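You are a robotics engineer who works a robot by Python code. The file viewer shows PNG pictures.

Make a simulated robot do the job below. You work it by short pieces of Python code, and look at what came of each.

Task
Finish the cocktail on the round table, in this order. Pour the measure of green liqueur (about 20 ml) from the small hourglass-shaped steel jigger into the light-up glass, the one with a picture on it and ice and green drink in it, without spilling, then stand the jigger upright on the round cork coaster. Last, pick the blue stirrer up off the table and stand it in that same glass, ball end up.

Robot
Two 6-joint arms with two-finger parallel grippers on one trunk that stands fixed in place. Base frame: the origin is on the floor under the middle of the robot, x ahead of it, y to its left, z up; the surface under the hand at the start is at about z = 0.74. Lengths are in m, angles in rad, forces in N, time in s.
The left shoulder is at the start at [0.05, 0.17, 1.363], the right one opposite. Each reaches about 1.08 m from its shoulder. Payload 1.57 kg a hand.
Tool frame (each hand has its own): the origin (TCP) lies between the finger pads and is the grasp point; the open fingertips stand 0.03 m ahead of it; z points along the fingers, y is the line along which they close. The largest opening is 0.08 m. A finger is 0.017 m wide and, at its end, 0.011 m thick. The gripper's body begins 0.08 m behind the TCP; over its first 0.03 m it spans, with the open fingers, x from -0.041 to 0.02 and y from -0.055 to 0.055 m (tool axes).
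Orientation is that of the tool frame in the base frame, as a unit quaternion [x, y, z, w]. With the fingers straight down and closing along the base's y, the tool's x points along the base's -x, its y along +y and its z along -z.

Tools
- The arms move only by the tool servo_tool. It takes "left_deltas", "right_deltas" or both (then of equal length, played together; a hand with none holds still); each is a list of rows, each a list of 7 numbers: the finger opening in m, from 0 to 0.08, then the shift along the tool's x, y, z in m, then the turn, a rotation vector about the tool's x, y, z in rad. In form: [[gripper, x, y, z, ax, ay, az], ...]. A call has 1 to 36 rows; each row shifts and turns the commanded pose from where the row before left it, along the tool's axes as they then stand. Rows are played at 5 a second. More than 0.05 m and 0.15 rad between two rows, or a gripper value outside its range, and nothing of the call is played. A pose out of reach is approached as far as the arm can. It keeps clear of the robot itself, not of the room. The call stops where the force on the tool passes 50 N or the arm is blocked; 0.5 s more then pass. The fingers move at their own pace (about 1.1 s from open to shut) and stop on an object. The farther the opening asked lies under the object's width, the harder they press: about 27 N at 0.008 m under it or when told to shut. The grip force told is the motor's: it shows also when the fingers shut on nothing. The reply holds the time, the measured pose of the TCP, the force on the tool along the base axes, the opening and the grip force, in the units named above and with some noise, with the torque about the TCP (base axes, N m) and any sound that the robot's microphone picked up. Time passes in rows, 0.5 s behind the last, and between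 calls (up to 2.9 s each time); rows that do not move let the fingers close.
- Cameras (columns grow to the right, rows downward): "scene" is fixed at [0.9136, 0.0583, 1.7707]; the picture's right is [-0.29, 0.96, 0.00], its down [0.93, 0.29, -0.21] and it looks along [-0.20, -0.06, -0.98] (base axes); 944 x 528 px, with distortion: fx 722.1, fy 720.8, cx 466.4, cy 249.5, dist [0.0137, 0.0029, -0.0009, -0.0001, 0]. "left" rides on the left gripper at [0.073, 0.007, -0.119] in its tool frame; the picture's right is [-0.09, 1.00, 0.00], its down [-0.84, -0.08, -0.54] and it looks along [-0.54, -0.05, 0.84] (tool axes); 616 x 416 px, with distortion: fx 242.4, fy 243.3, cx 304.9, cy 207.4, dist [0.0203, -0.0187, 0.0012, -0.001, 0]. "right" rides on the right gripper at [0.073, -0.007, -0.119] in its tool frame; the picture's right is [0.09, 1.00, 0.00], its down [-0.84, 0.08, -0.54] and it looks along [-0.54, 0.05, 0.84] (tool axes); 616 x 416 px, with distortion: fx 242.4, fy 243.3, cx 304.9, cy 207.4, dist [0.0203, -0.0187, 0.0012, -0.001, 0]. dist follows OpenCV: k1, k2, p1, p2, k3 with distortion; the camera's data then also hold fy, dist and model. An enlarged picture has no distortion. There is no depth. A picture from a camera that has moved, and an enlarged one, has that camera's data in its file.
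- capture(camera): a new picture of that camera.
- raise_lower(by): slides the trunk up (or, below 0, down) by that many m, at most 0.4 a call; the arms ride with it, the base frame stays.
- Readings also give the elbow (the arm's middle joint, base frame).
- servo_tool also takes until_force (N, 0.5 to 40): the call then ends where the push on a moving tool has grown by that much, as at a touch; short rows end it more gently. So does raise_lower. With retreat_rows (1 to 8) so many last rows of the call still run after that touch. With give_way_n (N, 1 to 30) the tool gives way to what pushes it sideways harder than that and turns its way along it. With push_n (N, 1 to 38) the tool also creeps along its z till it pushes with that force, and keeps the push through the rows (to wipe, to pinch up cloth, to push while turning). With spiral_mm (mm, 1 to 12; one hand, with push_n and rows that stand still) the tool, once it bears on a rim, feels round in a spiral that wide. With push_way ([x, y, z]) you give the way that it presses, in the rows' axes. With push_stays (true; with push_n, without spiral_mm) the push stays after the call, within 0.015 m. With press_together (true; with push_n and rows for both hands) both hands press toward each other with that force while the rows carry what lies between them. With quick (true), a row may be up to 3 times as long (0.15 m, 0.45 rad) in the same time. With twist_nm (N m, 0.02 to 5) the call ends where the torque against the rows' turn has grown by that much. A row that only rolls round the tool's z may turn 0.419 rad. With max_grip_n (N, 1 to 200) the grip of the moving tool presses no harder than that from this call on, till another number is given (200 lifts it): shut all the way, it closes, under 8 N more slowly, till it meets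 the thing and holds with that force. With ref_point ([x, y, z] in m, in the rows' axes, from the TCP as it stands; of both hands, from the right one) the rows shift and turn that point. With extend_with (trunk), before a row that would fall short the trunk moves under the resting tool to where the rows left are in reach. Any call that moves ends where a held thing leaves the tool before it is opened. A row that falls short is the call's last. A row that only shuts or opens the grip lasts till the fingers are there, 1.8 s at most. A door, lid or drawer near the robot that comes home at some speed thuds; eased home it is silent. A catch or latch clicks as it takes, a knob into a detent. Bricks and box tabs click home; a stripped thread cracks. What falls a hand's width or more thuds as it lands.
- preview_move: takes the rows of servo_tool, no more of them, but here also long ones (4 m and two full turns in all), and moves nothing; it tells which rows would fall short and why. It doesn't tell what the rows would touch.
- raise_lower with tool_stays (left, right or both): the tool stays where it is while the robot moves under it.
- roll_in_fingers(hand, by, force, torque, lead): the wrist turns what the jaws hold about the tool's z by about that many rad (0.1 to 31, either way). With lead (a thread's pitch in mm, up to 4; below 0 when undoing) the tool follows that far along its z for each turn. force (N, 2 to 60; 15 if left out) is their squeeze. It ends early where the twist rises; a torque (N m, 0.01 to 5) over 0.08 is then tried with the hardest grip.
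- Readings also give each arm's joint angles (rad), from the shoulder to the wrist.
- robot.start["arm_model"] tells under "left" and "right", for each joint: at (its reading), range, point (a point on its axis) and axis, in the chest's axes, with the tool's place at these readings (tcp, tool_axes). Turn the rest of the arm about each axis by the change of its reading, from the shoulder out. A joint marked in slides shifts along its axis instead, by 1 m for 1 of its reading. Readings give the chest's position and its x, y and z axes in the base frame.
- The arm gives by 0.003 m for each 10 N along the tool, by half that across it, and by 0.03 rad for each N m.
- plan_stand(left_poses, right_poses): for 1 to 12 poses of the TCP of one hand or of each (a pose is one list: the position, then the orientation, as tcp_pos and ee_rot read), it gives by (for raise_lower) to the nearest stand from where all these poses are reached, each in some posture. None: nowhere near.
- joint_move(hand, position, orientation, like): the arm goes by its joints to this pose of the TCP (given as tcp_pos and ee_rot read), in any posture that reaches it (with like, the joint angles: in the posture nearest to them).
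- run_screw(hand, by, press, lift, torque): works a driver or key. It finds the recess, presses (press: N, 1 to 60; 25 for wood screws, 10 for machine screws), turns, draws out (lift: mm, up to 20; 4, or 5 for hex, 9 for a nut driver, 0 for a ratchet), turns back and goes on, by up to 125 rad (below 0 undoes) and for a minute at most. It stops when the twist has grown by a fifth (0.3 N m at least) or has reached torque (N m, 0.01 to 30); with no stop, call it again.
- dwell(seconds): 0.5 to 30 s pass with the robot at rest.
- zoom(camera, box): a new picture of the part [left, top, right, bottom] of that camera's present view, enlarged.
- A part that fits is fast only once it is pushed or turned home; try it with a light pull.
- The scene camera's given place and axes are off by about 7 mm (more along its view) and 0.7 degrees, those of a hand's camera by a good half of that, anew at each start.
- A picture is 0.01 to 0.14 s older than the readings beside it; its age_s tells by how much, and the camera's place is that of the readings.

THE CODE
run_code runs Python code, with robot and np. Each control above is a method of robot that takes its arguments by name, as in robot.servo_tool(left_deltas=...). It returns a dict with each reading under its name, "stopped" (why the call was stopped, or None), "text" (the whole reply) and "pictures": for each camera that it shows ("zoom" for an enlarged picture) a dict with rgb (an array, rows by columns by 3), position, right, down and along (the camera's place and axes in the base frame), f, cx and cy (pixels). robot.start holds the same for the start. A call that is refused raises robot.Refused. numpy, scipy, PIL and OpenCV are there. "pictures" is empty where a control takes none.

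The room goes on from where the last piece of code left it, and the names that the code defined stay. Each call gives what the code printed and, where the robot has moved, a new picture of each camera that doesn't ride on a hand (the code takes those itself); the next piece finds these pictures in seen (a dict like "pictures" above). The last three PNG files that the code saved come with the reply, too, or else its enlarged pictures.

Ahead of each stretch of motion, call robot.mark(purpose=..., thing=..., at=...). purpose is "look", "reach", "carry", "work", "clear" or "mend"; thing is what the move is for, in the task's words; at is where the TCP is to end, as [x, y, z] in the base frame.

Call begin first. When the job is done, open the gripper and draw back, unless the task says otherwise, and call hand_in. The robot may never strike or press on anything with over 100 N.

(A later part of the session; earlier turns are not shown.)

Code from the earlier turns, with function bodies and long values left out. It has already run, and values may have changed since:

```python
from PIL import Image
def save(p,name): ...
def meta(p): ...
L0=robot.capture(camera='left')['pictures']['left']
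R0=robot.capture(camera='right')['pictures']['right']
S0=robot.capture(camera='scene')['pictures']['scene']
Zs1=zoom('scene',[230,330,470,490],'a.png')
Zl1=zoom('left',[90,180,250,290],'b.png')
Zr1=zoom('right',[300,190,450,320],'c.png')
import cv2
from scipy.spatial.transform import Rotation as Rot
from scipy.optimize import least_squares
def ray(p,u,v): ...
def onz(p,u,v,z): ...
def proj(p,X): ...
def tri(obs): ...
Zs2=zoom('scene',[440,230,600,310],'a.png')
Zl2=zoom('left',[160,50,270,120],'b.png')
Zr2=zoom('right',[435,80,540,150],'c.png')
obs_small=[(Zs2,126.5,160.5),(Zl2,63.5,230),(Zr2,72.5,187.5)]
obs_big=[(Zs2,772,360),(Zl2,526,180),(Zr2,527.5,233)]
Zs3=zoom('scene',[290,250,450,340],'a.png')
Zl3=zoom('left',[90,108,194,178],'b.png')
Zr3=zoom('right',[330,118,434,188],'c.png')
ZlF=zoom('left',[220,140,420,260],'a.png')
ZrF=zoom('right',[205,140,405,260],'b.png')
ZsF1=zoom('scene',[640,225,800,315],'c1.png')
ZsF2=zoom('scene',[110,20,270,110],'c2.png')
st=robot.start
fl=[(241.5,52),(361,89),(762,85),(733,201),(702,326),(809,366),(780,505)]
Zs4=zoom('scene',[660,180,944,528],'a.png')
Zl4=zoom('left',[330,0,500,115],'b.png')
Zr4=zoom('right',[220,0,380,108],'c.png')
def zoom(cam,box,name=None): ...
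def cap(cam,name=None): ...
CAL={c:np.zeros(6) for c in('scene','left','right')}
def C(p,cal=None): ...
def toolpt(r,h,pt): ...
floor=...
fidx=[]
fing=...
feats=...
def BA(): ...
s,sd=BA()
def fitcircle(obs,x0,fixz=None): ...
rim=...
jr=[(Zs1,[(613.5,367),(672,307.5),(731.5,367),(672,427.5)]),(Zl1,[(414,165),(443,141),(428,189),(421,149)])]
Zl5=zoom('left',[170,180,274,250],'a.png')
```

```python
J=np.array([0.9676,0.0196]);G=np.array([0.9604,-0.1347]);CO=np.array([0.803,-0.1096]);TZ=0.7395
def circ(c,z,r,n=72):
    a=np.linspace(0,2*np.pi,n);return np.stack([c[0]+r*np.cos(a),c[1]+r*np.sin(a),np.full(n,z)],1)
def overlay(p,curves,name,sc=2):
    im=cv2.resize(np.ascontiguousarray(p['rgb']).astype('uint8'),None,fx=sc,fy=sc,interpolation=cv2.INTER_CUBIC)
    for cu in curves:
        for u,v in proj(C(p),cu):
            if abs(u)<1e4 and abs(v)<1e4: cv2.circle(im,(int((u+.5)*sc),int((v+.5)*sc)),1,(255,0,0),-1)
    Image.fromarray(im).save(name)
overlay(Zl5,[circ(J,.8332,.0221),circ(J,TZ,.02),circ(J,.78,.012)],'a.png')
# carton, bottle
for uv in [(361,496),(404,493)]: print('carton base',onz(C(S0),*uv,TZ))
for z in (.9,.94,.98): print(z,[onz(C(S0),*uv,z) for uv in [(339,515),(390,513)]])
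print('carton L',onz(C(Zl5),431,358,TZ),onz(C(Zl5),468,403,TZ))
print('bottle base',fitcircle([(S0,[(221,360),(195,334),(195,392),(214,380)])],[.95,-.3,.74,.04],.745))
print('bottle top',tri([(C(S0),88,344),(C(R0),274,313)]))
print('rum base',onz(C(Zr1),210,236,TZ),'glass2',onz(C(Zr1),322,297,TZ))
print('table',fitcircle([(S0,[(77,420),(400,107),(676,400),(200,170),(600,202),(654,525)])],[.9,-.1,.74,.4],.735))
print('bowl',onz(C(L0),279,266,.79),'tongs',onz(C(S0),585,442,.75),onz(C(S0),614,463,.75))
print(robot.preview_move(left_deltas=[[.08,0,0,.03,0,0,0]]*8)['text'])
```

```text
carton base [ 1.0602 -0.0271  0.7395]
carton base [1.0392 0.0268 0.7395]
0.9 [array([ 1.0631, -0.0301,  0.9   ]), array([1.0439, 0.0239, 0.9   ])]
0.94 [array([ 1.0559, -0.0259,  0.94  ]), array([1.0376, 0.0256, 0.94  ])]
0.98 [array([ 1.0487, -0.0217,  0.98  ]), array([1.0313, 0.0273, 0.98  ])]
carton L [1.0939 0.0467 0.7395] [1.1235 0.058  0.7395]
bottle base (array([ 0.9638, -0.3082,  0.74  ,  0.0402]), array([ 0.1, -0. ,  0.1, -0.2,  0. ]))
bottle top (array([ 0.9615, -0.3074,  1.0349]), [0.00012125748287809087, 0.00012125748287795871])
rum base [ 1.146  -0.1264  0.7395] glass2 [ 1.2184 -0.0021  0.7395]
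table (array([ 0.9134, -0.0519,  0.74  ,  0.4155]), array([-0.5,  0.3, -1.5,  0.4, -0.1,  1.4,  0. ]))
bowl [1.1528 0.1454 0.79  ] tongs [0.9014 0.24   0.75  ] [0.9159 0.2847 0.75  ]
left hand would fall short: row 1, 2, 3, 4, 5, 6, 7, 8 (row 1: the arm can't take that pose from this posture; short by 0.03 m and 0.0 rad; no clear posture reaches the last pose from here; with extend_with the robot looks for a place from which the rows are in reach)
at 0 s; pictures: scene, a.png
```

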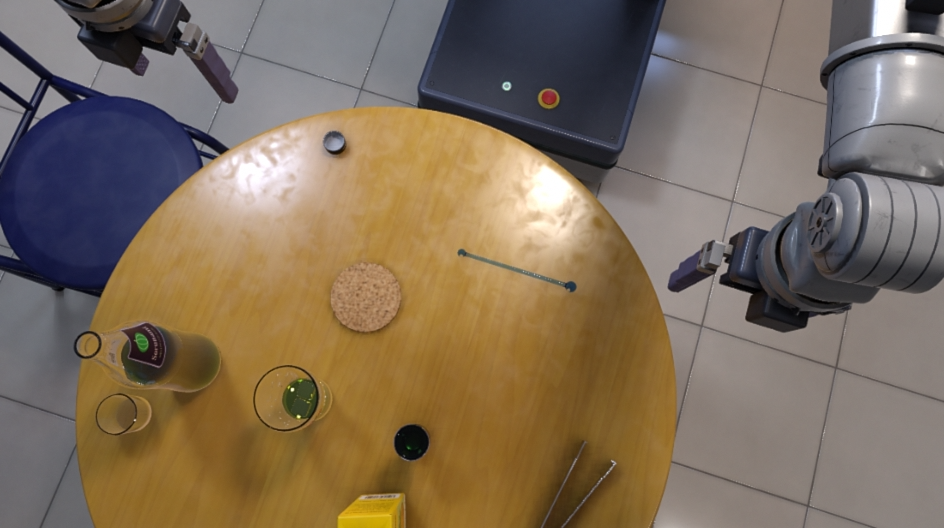

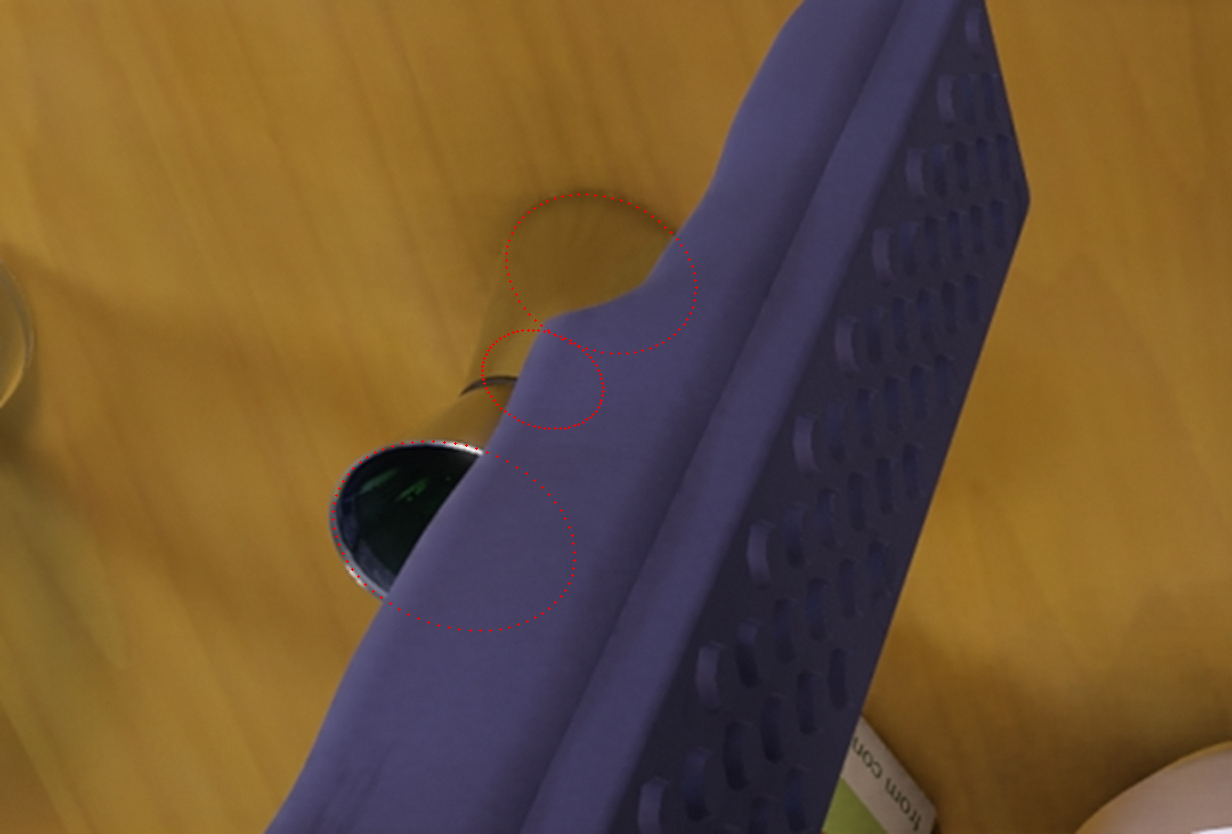

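```python
print(robot.preview_move(left_deltas=[[.08,0,0,.005,0,0,0]]*8)['text'])
print(robot.preview_move(left_deltas=[[.08,0,0,.001,0,0,0]]*12)['text'])
print(robot.preview_move(left_deltas=[[.08,0,0,.01,0,0,0]]*8,right_deltas=[[.08,0,0,.01,0,0,0]]*8)['text'])
print(robot.preview_move(right_deltas=[[.08,0,0,.01,0,0,0]]*8)['text'])
print(robot.preview_move(left_deltas=[[.08,0.01,0,0,0,0,0]]*8))
import inspect
try: print(inspect.signature(robot.servo_tool), robot.servo_tool.__doc__)
except Exception as e: print(e)
```

```text
left hand would fall short: row 1, 2, 3, 4, 5, 6, 7, 8 (row 1: the arm can't take that pose from this posture; short by 0.005 m and 0.0 rad; no clear posture reaches the last pose from here; with extend_with the robot looks for a place from which the rows are in reach)
left hand would fall short: row 3, 6 (row 3: the arm can't take that pose from this posture; short by 0.003 m and 0.0 rad; no clear posture reaches the last pose from here; with extend_with the robot looks for a place from which the rows are in reach)
left hand would fall short: row 1, 2, 3, 4, 5, 6, 7, 8 (row 1: the arm can't take that pose from this posture; short by 0.01 m and 0.0 rad; no clear posture reaches the last pose from here; with extend_with the robot looks for a place from which the rows are in reach)
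right hand would fall short: row 1, 2, 3, 4, 5, 6, 7, 8 (row 1: the arm can't take that pose from this posture; short by 0.01 m and 0.0 rad; no clear posture reaches the last pose from here; with extend_with the robot looks for a place from which the rows are in reach)
right hand would fall short: row 1, 2, 3, 4, 5, 6, 7, 8 (row 1: the arm can't take that pose from this posture; short by 0.01 m and 0.0 rad; no clear posture reaches the last pose from here; with extend_with the robot looks for a place from which the rows are in reach)
{'stopped': None, 'text': 'every row is in reach', 'every row is in reach': '', 'pictures': {}}
(**given) None
at 0 s; pictures: scene
```

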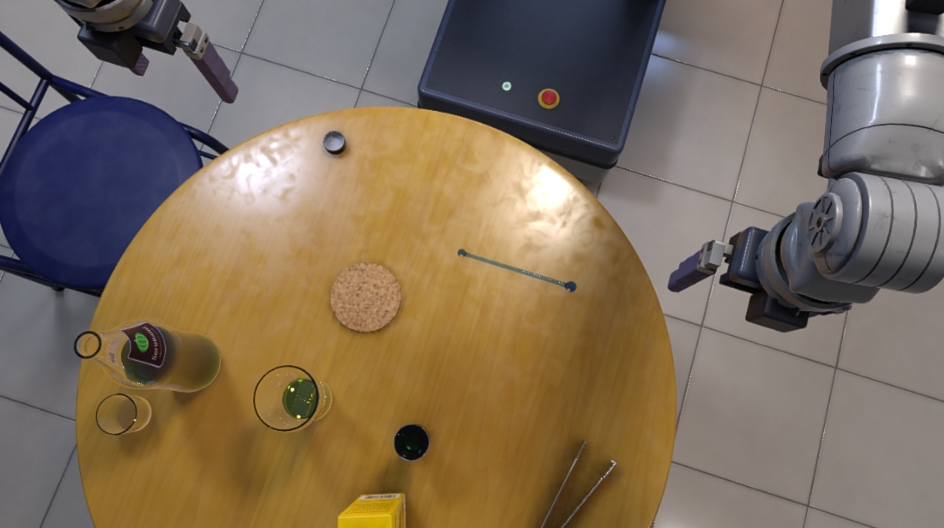

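```python
D=np.deg2rad
def Rhp(psi,p,phi=0): return Rot.from_euler('z',psi,degrees=True)*Rot.from_euler('y',90+p,degrees=True)*Rot.from_euler('z',phi,degrees=True)
r=robot.capture(camera='left'); print(r['text'])
def rows_from(P0,R0_,poses,grips):
    out=[];P,R=np.array(P0),R0_
    if np.isscalar(grips): grips=[grips]*len(poses)
    for (P1,R1),g in zip(poses,grips):
        out.append([float(g)]+R.inv().apply(P1-P).tolist()+(R.inv()*R1).as_rotvec().tolist());P,R=P1,R1
    return out
P0=np.array(st['left_tcp_pos']);Ra=Rhp(0,90)
for Lw in (0.214,0.216,0.218,0.22,0.222,0.224,0.226):
    W=P0-Ra.apply([0,0,Lw]);R1=Rhp(40,0)
    print(Lw,robot.preview_move(left_deltas=rows_from(P0,Ra,[(W+Rhp(40*t,90-120*t).apply([0,0,Lw]),Rhp(40*t,90-120*t)) for t in np.linspace(0,1,21)[1:]],.08))['text'][:150])
z=zoom('scene',[760,130,920,220],'a.png');print(proj(C(z),C(L0)['position']))
```

```text
taken
0.214 left hand would fall short: row 11, 19 (row 11: the arm can't take that pose from this posture; short by 0.01 m and 0.052 rad; no clear posture reache
0.216 left hand would fall short: row 17 (row 17: the arm can't take that pose from this posture; short by 0.022 m and 0.122 rad; no clear posture reaches t
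0.218 every row is in reach
0.22 every row is in reach
0.222 every row is in reach
0.224 left hand would fall short: row 14 (row 14: the arm can't take that pose from this posture; short by 0.015 m and 0.052 rad; no clear posture reaches t
0.226 left hand would fall short: row 12, 18 (row 12: the arm can't take that pose from this posture; short by 0.027 m and 0.105 rad; no clear posture reach
[[425.7416 200.7691]]
at 0 s; pictures: scene, a.png
```

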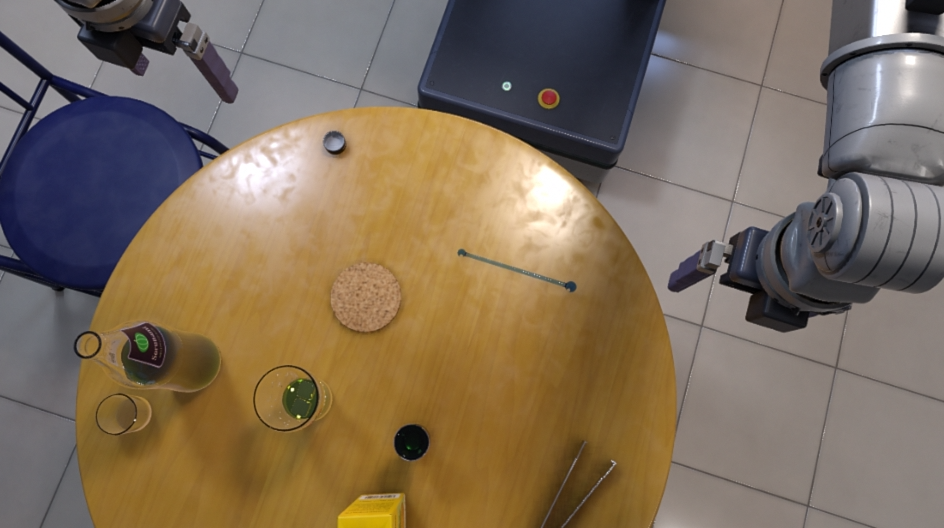

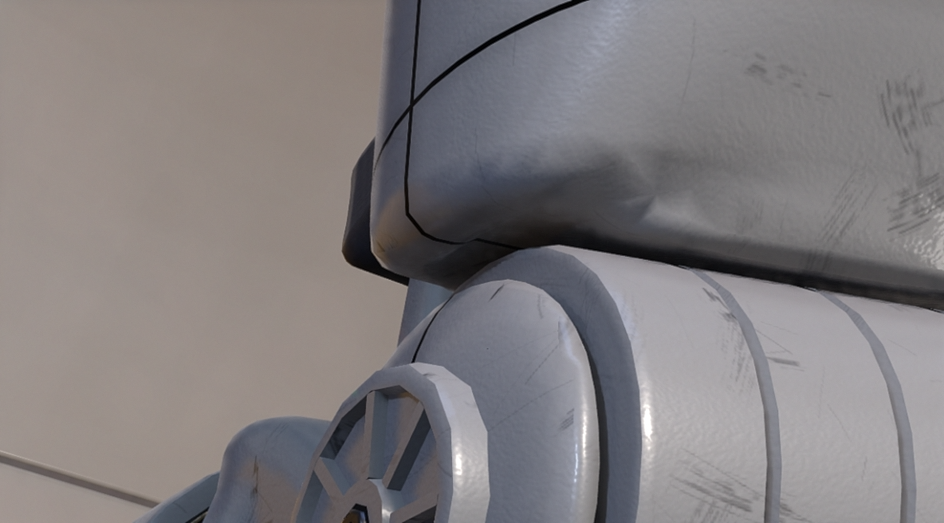

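```python
LW=0.22
def pose_w(wx,wy,H,psi,p,phi=0):
    R=Rhp(psi,p,phi);return np.array([wx,wy,H])+R.apply([0,0,LW]),R
def ss(n):
    t=np.linspace(0,1,n+1)[1:];return t*t*(3-2*t)
def qrows(q0,qs,grips):
    # q = (wrist x, wrist y, heading, pitch, roll); wrist height is constant
    f=lambda q:pose_w(q[0],q[1],0,*q[2:])
    return rows_from(*f(q0),[f(q) for q in qs],grips)
def lin(q0,q1,n): return [np.array(q0)+(np.array(q1)-np.array(q0))*t for t in ss(n)]
def chk(rows):
    a=np.array(rows);return len(a),np.linalg.norm(a[:,1:4],axis=1).max().round(4),np.linalg.norm(a[:,4:],axis=1).max().round(4)
def hd(psi): return np.array([np.cos(D(psi)),np.sin(D(psi))])
def show(r):
    global last
    last=r
    print('stopped',r['stopped'])
    for k in r:
        if k not in('text','pictures','stopped','chest axes','right_elbow','left_elbow','right_wrist_torque','right_finger_gap','right_finger_force','right_ee_rot'): print(k,r[k])
    R=Rot.from_quat(r['left_ee_rot']);z=R.apply([0,0,1])
    print('wrist',toolpt(r,'left',[0,0,-LW]),'heading',np.rad2deg(np.arctan2(z[1],z[0])),'pitch',np.rad2deg(np.arcsin(-z[2])))
qL=np.array([0.7428,0.2618,0,90,0]);qR=np.array([0.6945,-0.282,0,90,0])
PS,PG=-9.3,30
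w=J-hd(PS)*(0.08+LW*np.cos(D(PG)))
qL1=np.array([w[0],w[1],PS,PG,0]);qR1=np.array([0.452,-0.277,0,90,0])
rl=qrows(qL,lin(qL,qL1,13),.08);rr=qrows(qR,lin(qR,qR1,13),.08)
print(chk(rl),chk(rr));pv=robot.preview_move(left_deltas=rl,right_deltas=rr)['text'];print(pv)
if pv.startswith('every'):
    robot.mark(purpose='reach',thing='steel jigger',at=[0.959,0.021,0.797])
    r=robot.servo_tool(left_deltas=rl,right_deltas=rr);show(r);qL,qR=qL1,qR1
    L1=cap('left','L1.png')
    if r['stopped'] is None and abs(r['right_tcp_pos'][0]-.452)<.01 and abs(r['left_tcp_pos'][2]-1.252)<.008:
        r=robot.raise_lower(by=-0.39);show(r)
        L2=cap('left','L2.png')
```

```text
(13, np.float64(0.0348), np.float64(0.122)) (13, np.float64(0.0279), np.float64(0.0))
every row is in reach
stopped None
time 3.8
left_tcp_pos [0.8871, 0.032, 1.2516]
left_ee_rot [0.071, 0.863, -0.038, 0.499]
left_force [0.3, 0.0, 0.6]
left_wrist_torque [-0.01, 0.01, -0.01]
left_finger_gap 0.0799
left_finger_force 0.2
left_joint angles [-0.164, 0.0, 0.115, 0.143, -0.014, -0.522, 0.01]
right_tcp_pos [0.4521, -0.2771, 1.1413]
right_force [-0.3, -0.1, 0.5]
right_joint angles [0.258, 0.0, 0.002, 0.014, 0.0, -1.571, -0.258]
left joints allow a turn about the tool's z of [2.967, -2.967]
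right joints allow a turn about the tool's z of [3.142, -2.618]
trunk travel left (down, up) [-0.868, 0.102]
chest position [0.0003, -0.0003, 1.3622]
wrist [0.6989 0.062  1.3614] heading -9.057997882512623 pitch 29.949579068962894
stopped None
time 8.7
left_tcp_pos [0.8863, 0.0324, 0.8618]
left_ee_rot [0.07, 0.863, -0.04, 0.498]
left_force [0.0, 0.0, 0.5]
left_wrist_torque [0.02, 0.01, -0.01]
left_finger_gap 0.0799
left_finger_force 0.1
left_joint angles [-0.162, 0.0, 0.115, 0.143, -0.005, -0.522, 0.005]
right_tcp_pos [0.4523, -0.2766, 0.7516]
right_force [-0.1, 0.4, 0.1]
right_joint angles [0.258, 0.0, 0.002, 0.014, 0.0, -1.571, -0.258]
trunk travel left (down, up) [-0.478, 0.492]
chest position [0.0018, -0.0012, 0.9733]
wrist [0.6983 0.0629 0.9719] heading -9.229458076181352 pitch 30.02837401420439
at 9 s; pictures: scene, L1.png, L2.png
```

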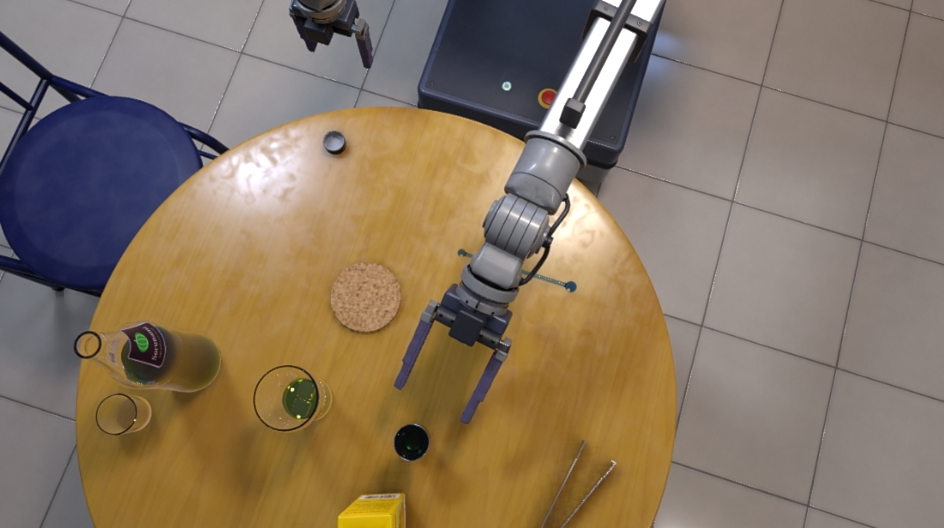

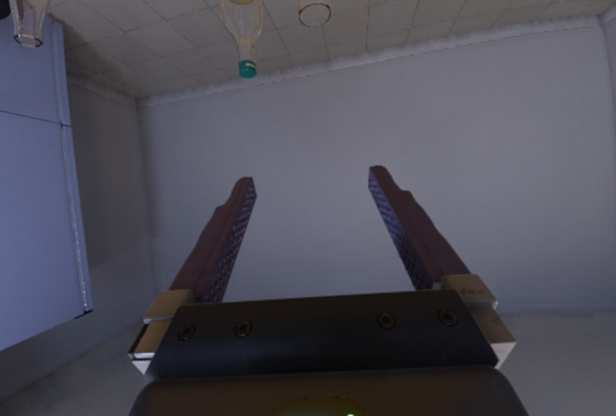

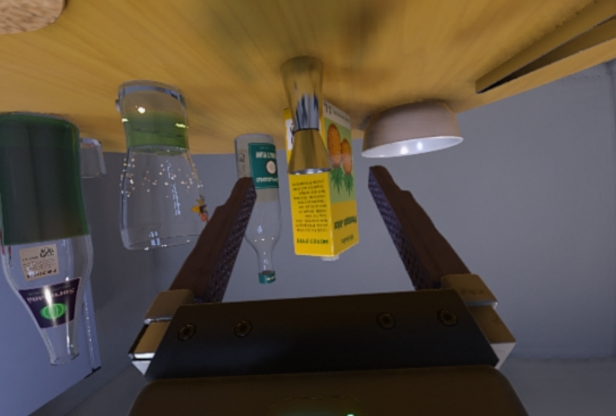

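```python
r2=r
Zj=zoom('left',[205,45,405,185]);Zg=zoom('left',[20,70,300,260])
save(Zj,'a0.png')
overlay(Zj,[circ(J,.8332,.0221),circ(J,TZ,.0205),circ(J,.795,.012)],'a.png')
overlay(Zg,[circ(G,.8901,.037),circ(G,TZ,.029)],'b.png')
print(meta(Zj),meta(L2))
```

```text
{'position': array([0.7511, 0.0599, 0.8575]), 'right': array([0.2046, 0.9756, 0.08  ]), 'down': array([-0.0636, -0.0683,  0.9957]), 'along': array([ 0.9767, -0.2088,  0.0481]), 'f': 726.6, 'cx': 307.3, 'cy': 483.9, 'age_s': 0.033, 'cam': 'left'} {'position': array([0.7511, 0.0599, 0.8575]), 'right': array([0.2046, 0.9756, 0.08  ]), 'down': array([-0.0636, -0.0683,  0.9957]), 'along': array([ 0.9767, -0.2088,  0.0481]), 'f': 242.4, 'cx': 304.9, 'cy': 207.4, 'fy': 243.3, 'dist': array([ 0.0203, -0.0187,  0.0012, -0.001 ,  0.    ]), 'model': 'radial', 'age_s': 0.033, 'cam': 'left'}
at 9 s; pictures: a0.png, a.png, b.png
```

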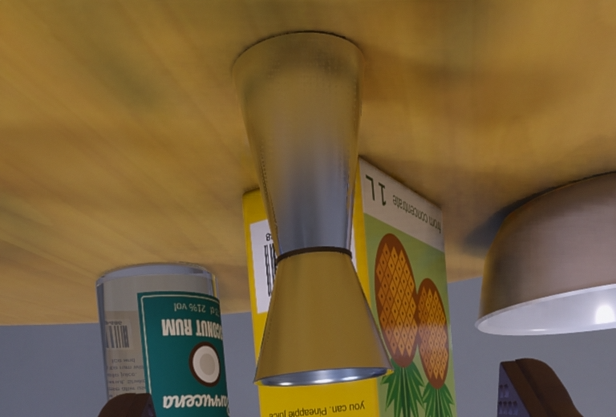

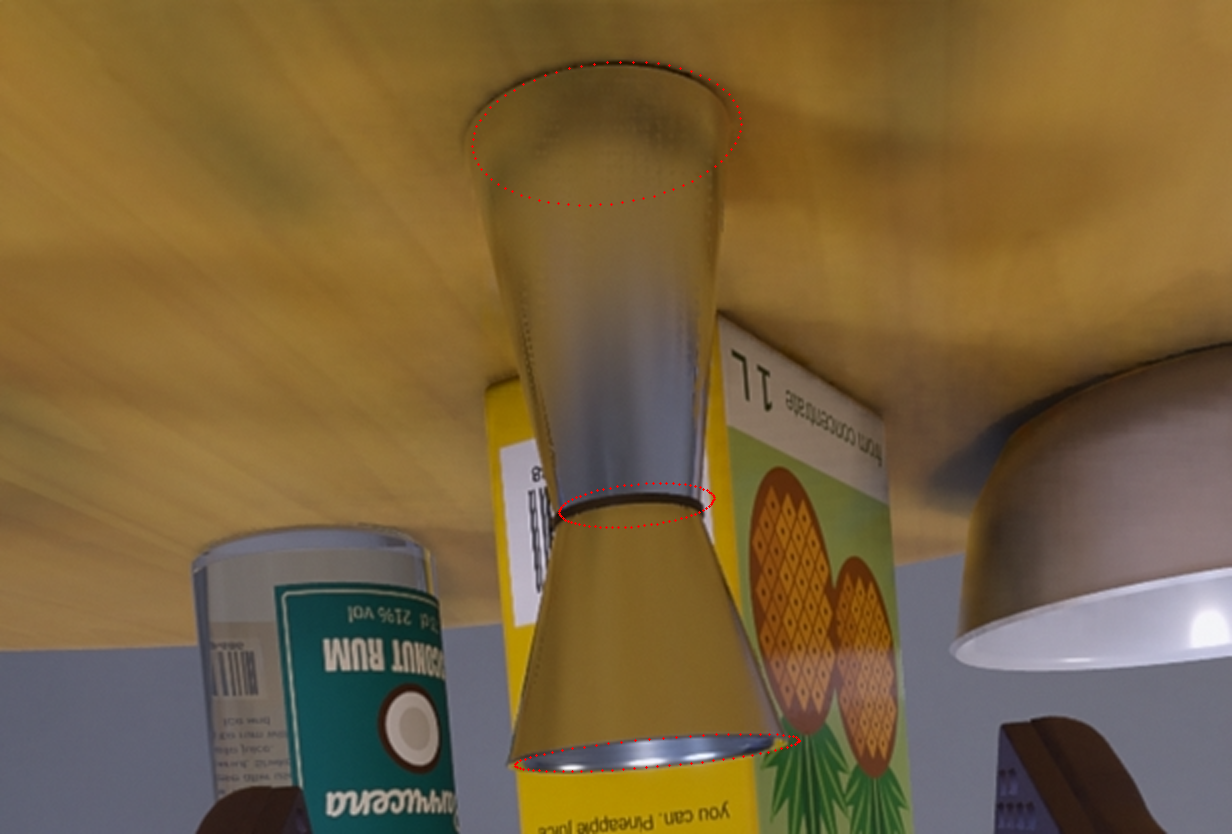

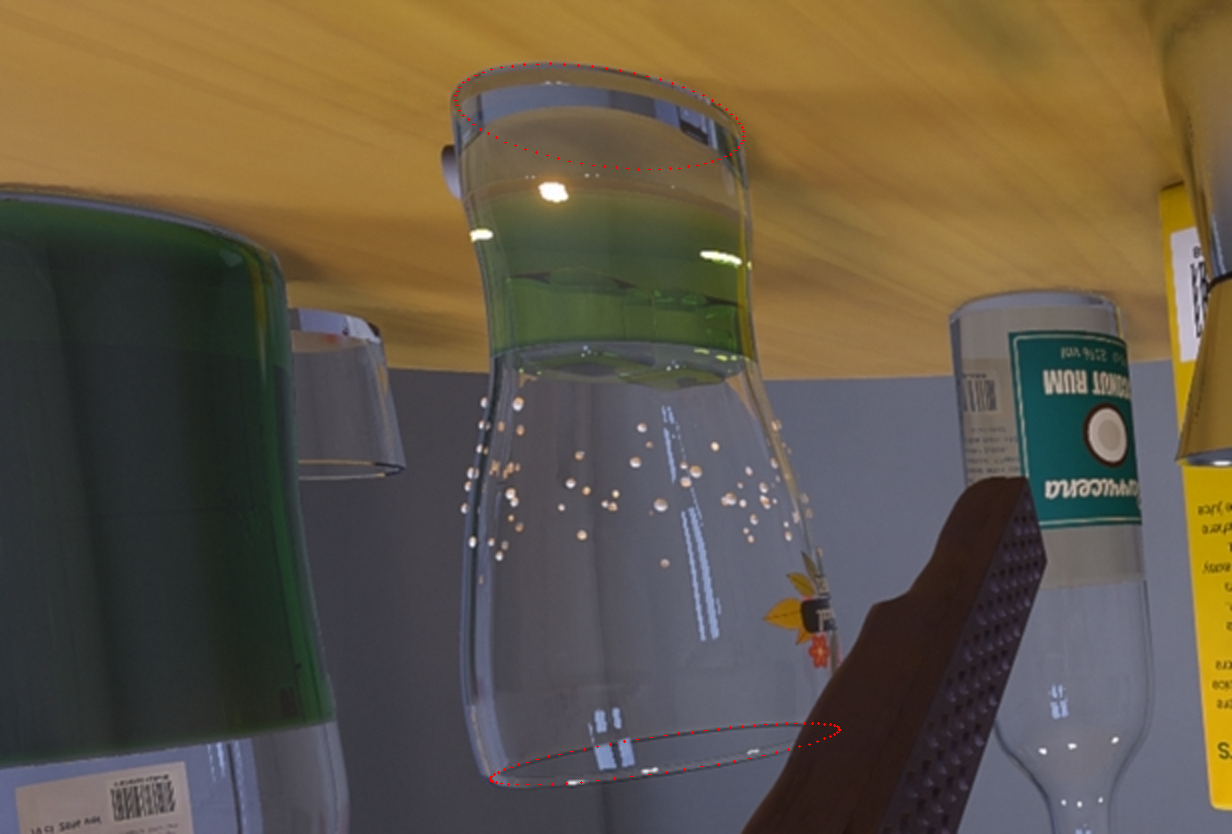

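```python
J=np.array([0.9675,0.0186])
r=robot.raise_lower(by=-0.0633);show(r)
w=J-hd(PS)*((0.010+LW)*np.cos(D(PG)))
qL1=np.array([w[0],w[1],PS,PG,0])
rl=qrows(qL,lin(qL,qL1,7),np.linspace(.075,.046,7))
pv=robot.preview_move(left_deltas=rl)['text'];print(chk(rl),pv)
if pv.startswith('every') and r['stopped'] is None and abs(r['left_tcp_pos'][2]-.7985)<.002:
    r=robot.servo_tool(left_deltas=rl);show(r);qL=qL1
    Zj2=zoom('left',[170,100,450,320]);overlay(Zj2,[circ(J,.8332,.0221),circ(J,TZ,.0205),circ(J,.796,.0115)],'a.png')
    Zs6=zoom('scene',[335,385,513,485],'b.png')
```

```text
stopped None
time 10.1
left_tcp_pos [0.8873, 0.0324, 0.7999]
left_ee_rot [0.068, 0.863, -0.039, 0.499]
left_force [0.3, -0.5, -0.3]
left_wrist_torque [-0.01, -0.02, 0.0]
left_finger_gap 0.0799
left_finger_force 0.0
left_joint angles [-0.164, 0.0, 0.115, 0.143, -0.007, -0.522, 0.007]
right_tcp_pos [0.4513, -0.2756, 0.6886]
right_force [-0.5, 0.1, 0.2]
right_joint angles [0.258, 0.0, 0.002, 0.014, 0.0, -1.571, -0.258]
trunk travel left (down, up) [-0.414, 0.556]
chest position [-0.0003, 0.0003, 0.9089]
wrist [0.699  0.0621 0.9097] heading -8.974249007741141 pitch 29.92813762821299
(7, np.float64(0.0152), np.float64(0.0)) every row is in reach
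stopped None
time 12.0
left_tcp_pos [0.9587, 0.0193, 0.7991]
left_ee_rot [0.069, 0.864, -0.04, 0.497]
left_force [0.4, -0.1, 0.3]
left_wrist_torque [-0.02, 0.0, -0.01]
left_finger_gap 0.0457
left_finger_force 0.1
left_joint angles [-0.166, 0.0, 0.152, 0.178, -0.01, -0.524, 0.01]
right_tcp_pos [0.4513, -0.2757, 0.6885]
right_force [-0.4, -0.2, -0.1]
right_joint angles [0.258, 0.0, 0.002, 0.014, 0.0, -1.571, -0.258]
left joints allow a turn about the tool's z of [2.967, -2.967]
trunk travel left (down, up) [-0.414, 0.556]
chest position [-0.0003, 0.0003, 0.9088]
wrist [0.7709 0.0496 0.9097] heading -9.167426266768775 pitch 30.17981021974972
at 12 s; pictures: scene, a.png, b.png
```

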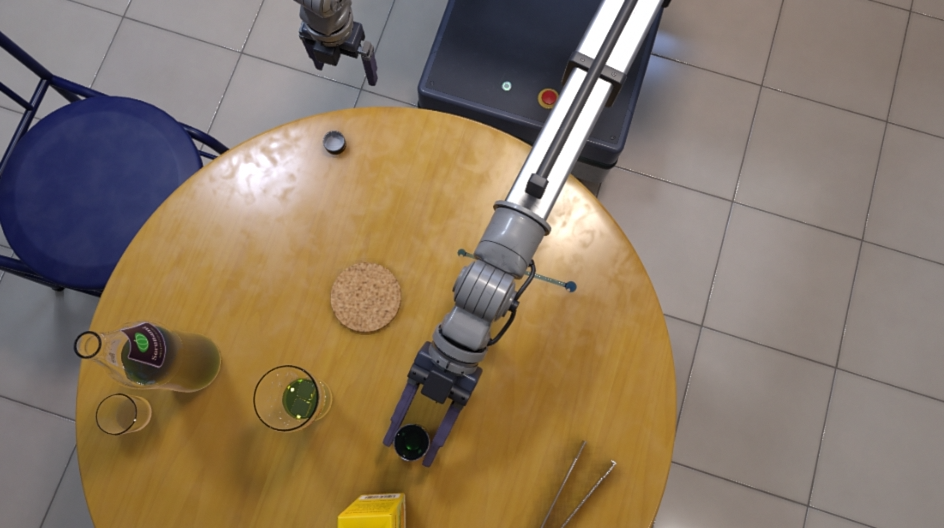

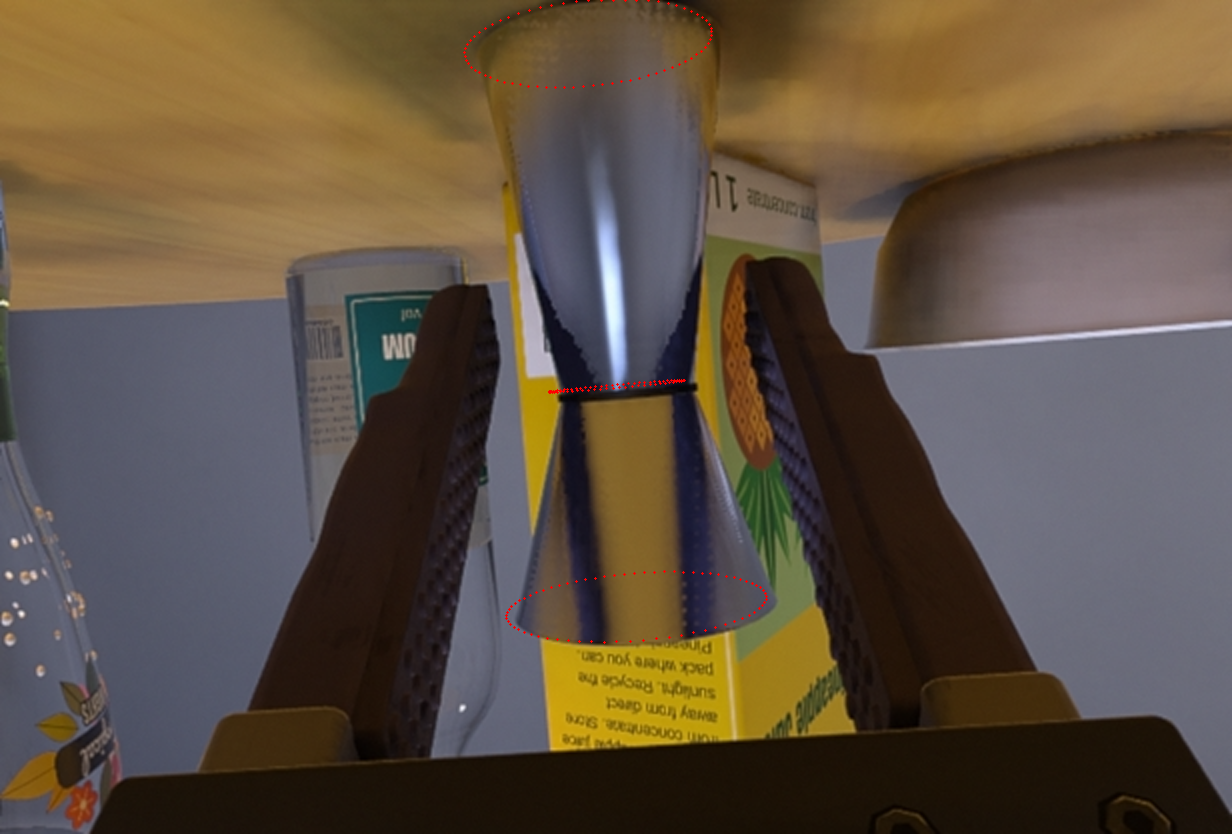

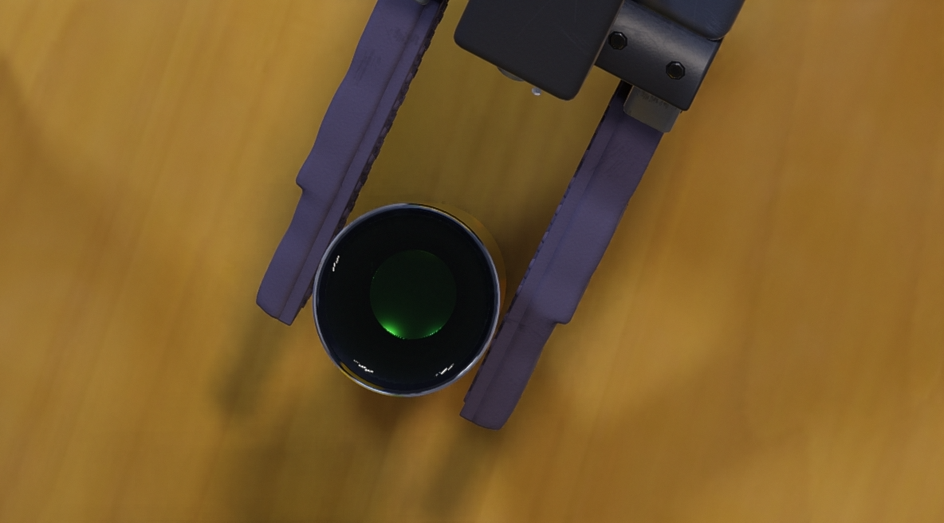

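```python
r=robot.servo_tool(left_deltas=[[0.0,0,0,0,0,0,0]],max_grip_n=14);show(r);rg=r
Zj3=zoom('left',[170,90,450,320]);overlay(Zj3,[circ(J,.8332,.0221),circ(J,TZ,.0205),circ(J,.797,.0115)],'a.png')
Zs7=zoom('scene',[335,385,513,485],'b.png')
```

```text
stopped None
time 13.3
left_tcp_pos [0.9582, 0.0197, 0.7994]
left_ee_rot [0.07, 0.863, -0.039, 0.499]
left_force [-0.1, 0.7, 0.0]
left_mean force [0.18, 0.02, 0.05]
left_wrist_torque [-0.02, -0.02, 0.01]
left_finger_gap 0.0264
left_finger_force 13.5
left_joint angles [-0.166, 0.0, 0.152, 0.178, -0.01, -0.524, 0.01]
right_tcp_pos [0.4512, -0.2757, 0.6886]
right_force [0.3, 0.5, -0.6]
right_mean force [0.01, 0.12, -0.02]
right_joint angles [0.258, 0.0, 0.002, 0.014, 0.0, -1.571, -0.258]
left joints allow a turn about the tool's z of [2.967, -2.967]
trunk travel left (down, up) [-0.414, 0.556]
chest position [-0.0003, 0.0003, 0.9089]
wrist [0.77   0.0499 0.9092] heading -9.106188319813052 pitch 29.937279536060284
at 14 s; pictures: scene, a.png, b.png
```

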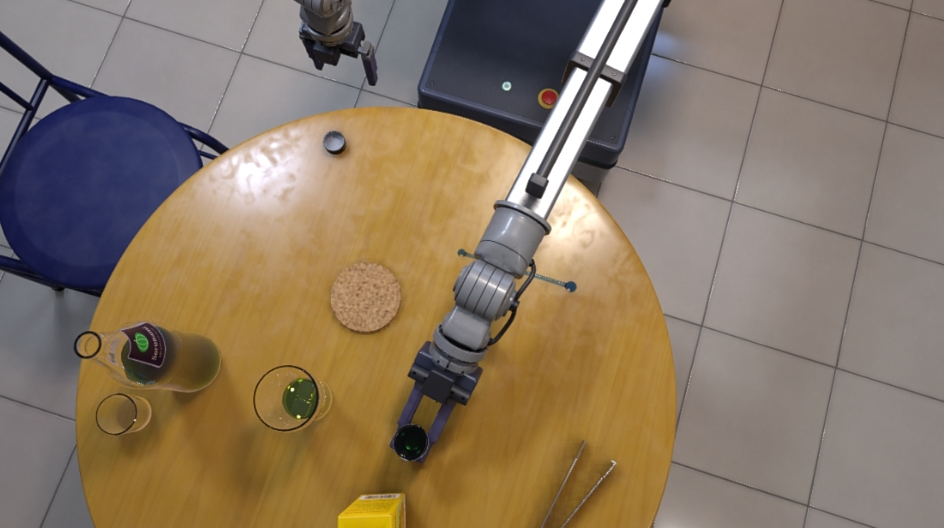

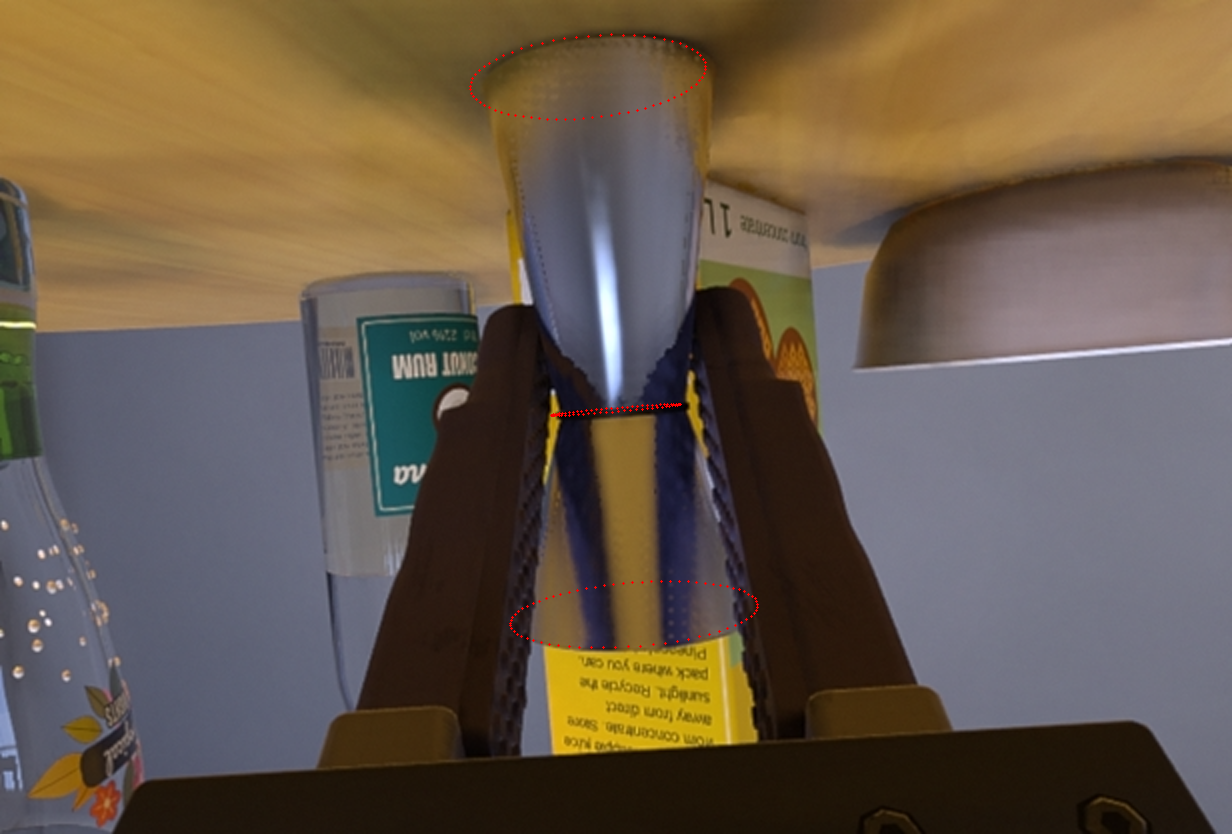

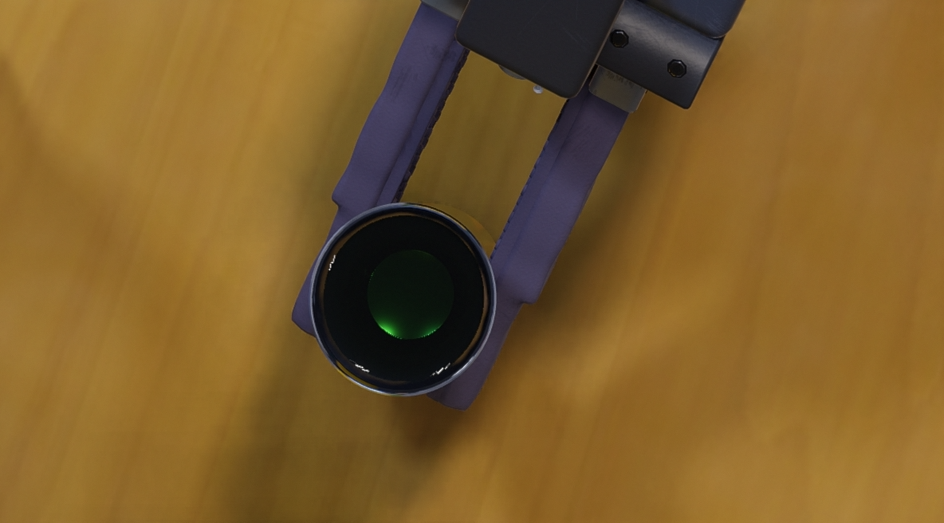

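```python
# glass profile from its silhouette
def sil(p,u,v,c):
    o,d=ray(C(p),u,v);t=((c-o[:2])@d[:2])/(d[:2]@d[:2]);X=o+t*d;return X[2],np.linalg.norm(X[:2]-c)
prof=[sil(Zg,u/2,v/2,G) for u,v in [(450,100),(462,200),(480,280),(489,350),(485,400),(471,480),(461,560),(458,640),(467,720),(488,777)]]
print(np.array(prof)); print(np.array([sil(Zg,u/2,v/2,G) for u,v in [(745,135),(750,220),(752,300),(757,360),(775,420),(805,500)]]))
prof=np.array(prof)
gz=np.linspace(.80,.8905,46);gr=np.interp(gz,prof[:,0],prof[:,1])
glass=np.vstack([circ(G,z,rr,120) for z,rr in zip(gz,gr)]+[circ(G,.8905,.0355,120)])
from scipy.spatial import cKDTree
gt=cKDTree(glass)
a_t=np.array([-np.cos(D(30)),0,-.5]);g0=np.array([0,0,.0103]);e1=np.array([0,1.,0]);e2=np.cross(a_t,e1)
def jc(h,rad,n=48):
    a=np.linspace(0,2*np.pi,n);return g0+a_t*(h-.7941)+rad*(np.outer(np.cos(a),e1)+np.outer(np.sin(a),e2))
jig=np.vstack([jc(h,np.interp(h,[TZ,.797,.8332],[.0205,.0115,.0221])) for h in np.linspace(TZ,.8332,40)])
def fingers(gap):
    o=[]
    for z in np.linspace(-.08,.03,45):
        th=.011 if z>.008 else .016; wd=np.interp(z,[-.08,.03],[.013,.0085])
        o+=[[x,s*(gap/2+y),z] for s in(-1,1) for x in np.linspace(-wd,wd,7) for y in np.linspace(0,th,5)]
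    return np.array(o)
body=np.array([[x,y,z] for x in np.linspace(-.06,.02,12) for y in np.linspace(-.055,.055,15) for z in(-.08,-.11)]+[[x,y,-.11] for x in(.05,.07,.09) for y in(-.02,0,.03)])
fin=fingers(.0264)
def lipinfo(R):
    a=R.apply(a_t);d=np.array([0,0,-1.])+a[2]*a
    if np.linalg.norm(d)<1e-6: d=R.apply([0,-1,0])
    d/=np.linalg.norm(d)
    return R.apply(g0+a_t*.0391+[0,0,LW])+.0218*d,np.rad2deg(np.arccos(np.clip(a[2],-1,1))),np.rad2deg(np.arctan2(a[1],a[0]))
HP=1.039;PP=-12.
from scipy.interpolate import PchipInterpolator as PC
pf=PC([0,15,30,60,90,135],[30,30,29.6,27.8,26.4,25.4])
df=PC([0,6,12,18,24,32,45,90,135],[.0490,.0402,.0315,.0230,.0160,.0115,.010,.008,.004])
def pourq(phi):
    p=float(pf(phi));R=Rhp(PP,p,phi);l,th,az=lipinfo(R)
    if phi<1e-3: az=PP-90
    w=G-hd(az)*float(df(phi))-l[:2];return np.array([w[0],w[1],PP,p,phi])
for phi in [0,6,12,15,18,21,24,28,32,38,45,55,65,75,90,105,120,135]:
    q=pourq(phi);P,R=pose_w(q[0],q[1],HP,*q[2:]);l,th,az=lipinfo(R)
    print(phi,q[:2],'tilt %.0f az %.0f lipz %.3f'%(th,az,l[2]+HP-.89),'clear',[round(gt.query(P+R.apply(m))[0].min(),4) for m in(jig,fin,body)],'maxx %.3f'%(P+R.apply(np.vstack([jig,fin])))[:,0].max())
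```

```text
[[0.7399 0.0299]
 [0.7617 0.0298]
 [0.7791 0.0283]
 [0.7946 0.0281]
 [0.8059 0.0299]
 [0.8237 0.0341]
 [0.8413 0.0375]
 [0.8588 0.0397]
 [0.8766 0.0398]
 [0.8898 0.0373]]
[[0.7401 0.0294]
 [0.761  0.0286]
 [0.7808 0.0271]
 [0.7957 0.0268]
 [0.8107 0.0295]
 [0.8312 0.0346]]
0 [ 0.78  -0.024] tilt 0 az 166 lipz 0.073 clear [np.float64(0.0107), np.float64(0.0196), np.float64(0.0805)] maxx 1.001
6 [ 0.7806 -0.0296] tilt 5 az -104 lipz 0.071 clear [np.float64(0.0103), np.float64(0.0157), np.float64(0.0773)] maxx 1.003
12 [ 0.7808 -0.0353] tilt 10 az -105 lipz 0.068 clear [np.float64(0.0097), np.float64(0.0123), np.float64(0.0746)] maxx 1.004
15 [ 0.7808 -0.0382] tilt 13 az -106 lipz 0.067 clear [np.float64(0.009), np.float64(0.011), np.float64(0.0735)] maxx 1.004
18 [ 0.7808 -0.041 ] tilt 16 az -107 lipz 0.066 clear [np.float64(0.0084), np.float64(0.0102), np.float64(0.0725)] maxx 1.005
21 [ 0.7808 -0.0436] tilt 18 az -108 lipz 0.065 clear [np.float64(0.008), np.float64(0.0095), np.float64(0.0716)] maxx 1.005
24 [ 0.7809 -0.0455] tilt 21 az -109 lipz 0.063 clear [np.float64(0.0079), np.float64(0.009), np.float64(0.0709)] maxx 1.006
28 [ 0.7813 -0.0469] tilt 24 az -110 lipz 0.062 clear [np.float64(0.0088), np.float64(0.0084), np.float64(0.0701)] maxx 1.007
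32 [ 0.782  -0.0473] tilt 28 az -111 lipz 0.060 clear [np.float64(0.0106), np.float64(0.0079), np.float64(0.0694)] maxx 1.008
38 [ 0.7833 -0.0468] tilt 33 az -113 lipz 0.058 clear [np.float64(0.0147), np.float64(0.0078), np.float64(0.0687)] maxx 1.012
45 [ 0.7849 -0.0461] tilt 39 az -115 lipz 0.055 clear [np.float64(0.0194), np.float64(0.0098), np.float64(0.0679)] maxx 1.017
55 [ 0.7868 -0.0458] tilt 48 az -118 lipz 0.051 clear [np.float64(0.0256), np.float64(0.0141), np.float64(0.0665)] maxx 1.024
65 [ 0.7885 -0.0464] tilt 56 az -121 lipz 0.046 clear [np.float64(0.0302), np.float64(0.0168), np.float64(0.0648)] maxx 1.030
75 [ 0.7898 -0.048 ] tilt 65 az -124 lipz 0.041 clear [np.float64(0.0335), np.float64(0.0178), np.float64(0.0624)] maxx 1.036
90 [ 0.7909 -0.0524] tilt 77 az -129 lipz 0.034 clear [np.float64(0.0349), np.float64(0.0188), np.float64(0.058)] maxx 1.043
105 [ 0.7908 -0.059 ] tilt 89 az -135 lipz 0.027 clear [np.float64(0.0329), np.float64(0.0198), np.float64(0.0549)] maxx 1.047
120 [ 0.7892 -0.0669] tilt 100 az -142 lipz 0.021 clear [np.float64(0.0315), np.float64(0.0209), np.float64(0.0544)] maxx 1.048
135 [ 0.7862 -0.0755] tilt 110 az -151 lipz 0.016 clear [np.float64(0.0294), np.float64(0.0225), np.float64(0.0553)] maxx 1.046
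at 14 s; pictures: none, as the robot has not moved
```

```python
qL1=pourq(0)
robot.mark(purpose='carry',thing='jigger to the light-up glass',at=pose_w(qL1[0],qL1[1],HP,*qL1[2:])[0].tolist())
r=robot.raise_lower(by=HP-0.9093);show(r)
Zj4=zoom('left',[170,90,450,320])
def jigcurves(r): return [toolpt(r,'left',jc(h,rad)) for h,rad in((TZ,.0205),(.797,.0115),(.8332,.0221))]
rl=qrows(qL,lin(qL,qL1,12),0.0)
pv=robot.preview_move(left_deltas=rl)['text'];print(chk(rl),pv)
if pv.startswith('every') and r['stopped'] is None and abs(r['left_finger_gap']-.0264)<.001:
    r=robot.servo_tool(left_deltas=rl);show(r);qL=qL1
Zj5=zoom('left',[170,90,450,320]);overlay(Zj5,jigcurves(r)+[circ(G,.8901,.037)],'a.png')
Zs8=zoom('scene',[235,335,435,455]);overlay(Zs8,jigcurves(r)+[circ(G,.8901,.037)],'b.png',1)
```

```text
stopped None
time 15.7
left_tcp_pos [0.9581, 0.0194, 0.9279]
left_ee_rot [0.07, 0.862, -0.039, 0.5]
left_force [0.5, 0.2, -0.5]
left_wrist_torque [-0.02, -0.02, -0.03]
left_finger_gap 0.0264
left_finger_force 12.9
left_joint angles [-0.166, 0.0, 0.152, 0.178, -0.01, -0.522, 0.01]
right_tcp_pos [0.4536, -0.2753, 0.819]
right_force [1.0, -0.4, -0.2]
right_joint angles [0.258, 0.0, 0.002, 0.014, 0.0, -1.571, -0.258]
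trunk travel left (down, up) [-0.544, 0.426]
chest position [0.0011, -0.0002, 1.0396]
wrist [0.7696 0.0496 1.0372] heading -9.102642666213649 pitch 29.781168777762872
(12, np.float64(0.0104), np.float64(0.0058)) every row is in reach
stopped None
time 18.7
left_tcp_pos [0.9658, -0.0634, 0.9282]
left_ee_rot [0.092, 0.861, -0.052, 0.497]
left_force [0.1, -0.2, -1.1]
left_wrist_torque [-0.03, 0.02, -0.03]
left_finger_gap 0.0264
left_finger_force 12.1
left_joint angles [-0.26, 0.0, 0.164, 0.19, -0.087, -0.525, 0.096]
right_tcp_pos [0.4536, -0.2755, 0.8189]
right_force [-0.2, -0.2, -0.2]
right_joint angles [0.258, 0.0, 0.002, 0.014, 0.0, -1.571, -0.258]
left joints allow a turn about the tool's z of [3.142, -2.793]
trunk travel left (down, up) [-0.544, 0.426]
chest position [0.0011, -0.0004, 1.0395]
wrist [ 0.7795 -0.0236  1.0383] heading -12.07205276953276 pitch 30.02138254495563
at 19 s; pictures: scene, a.png, b.png
```

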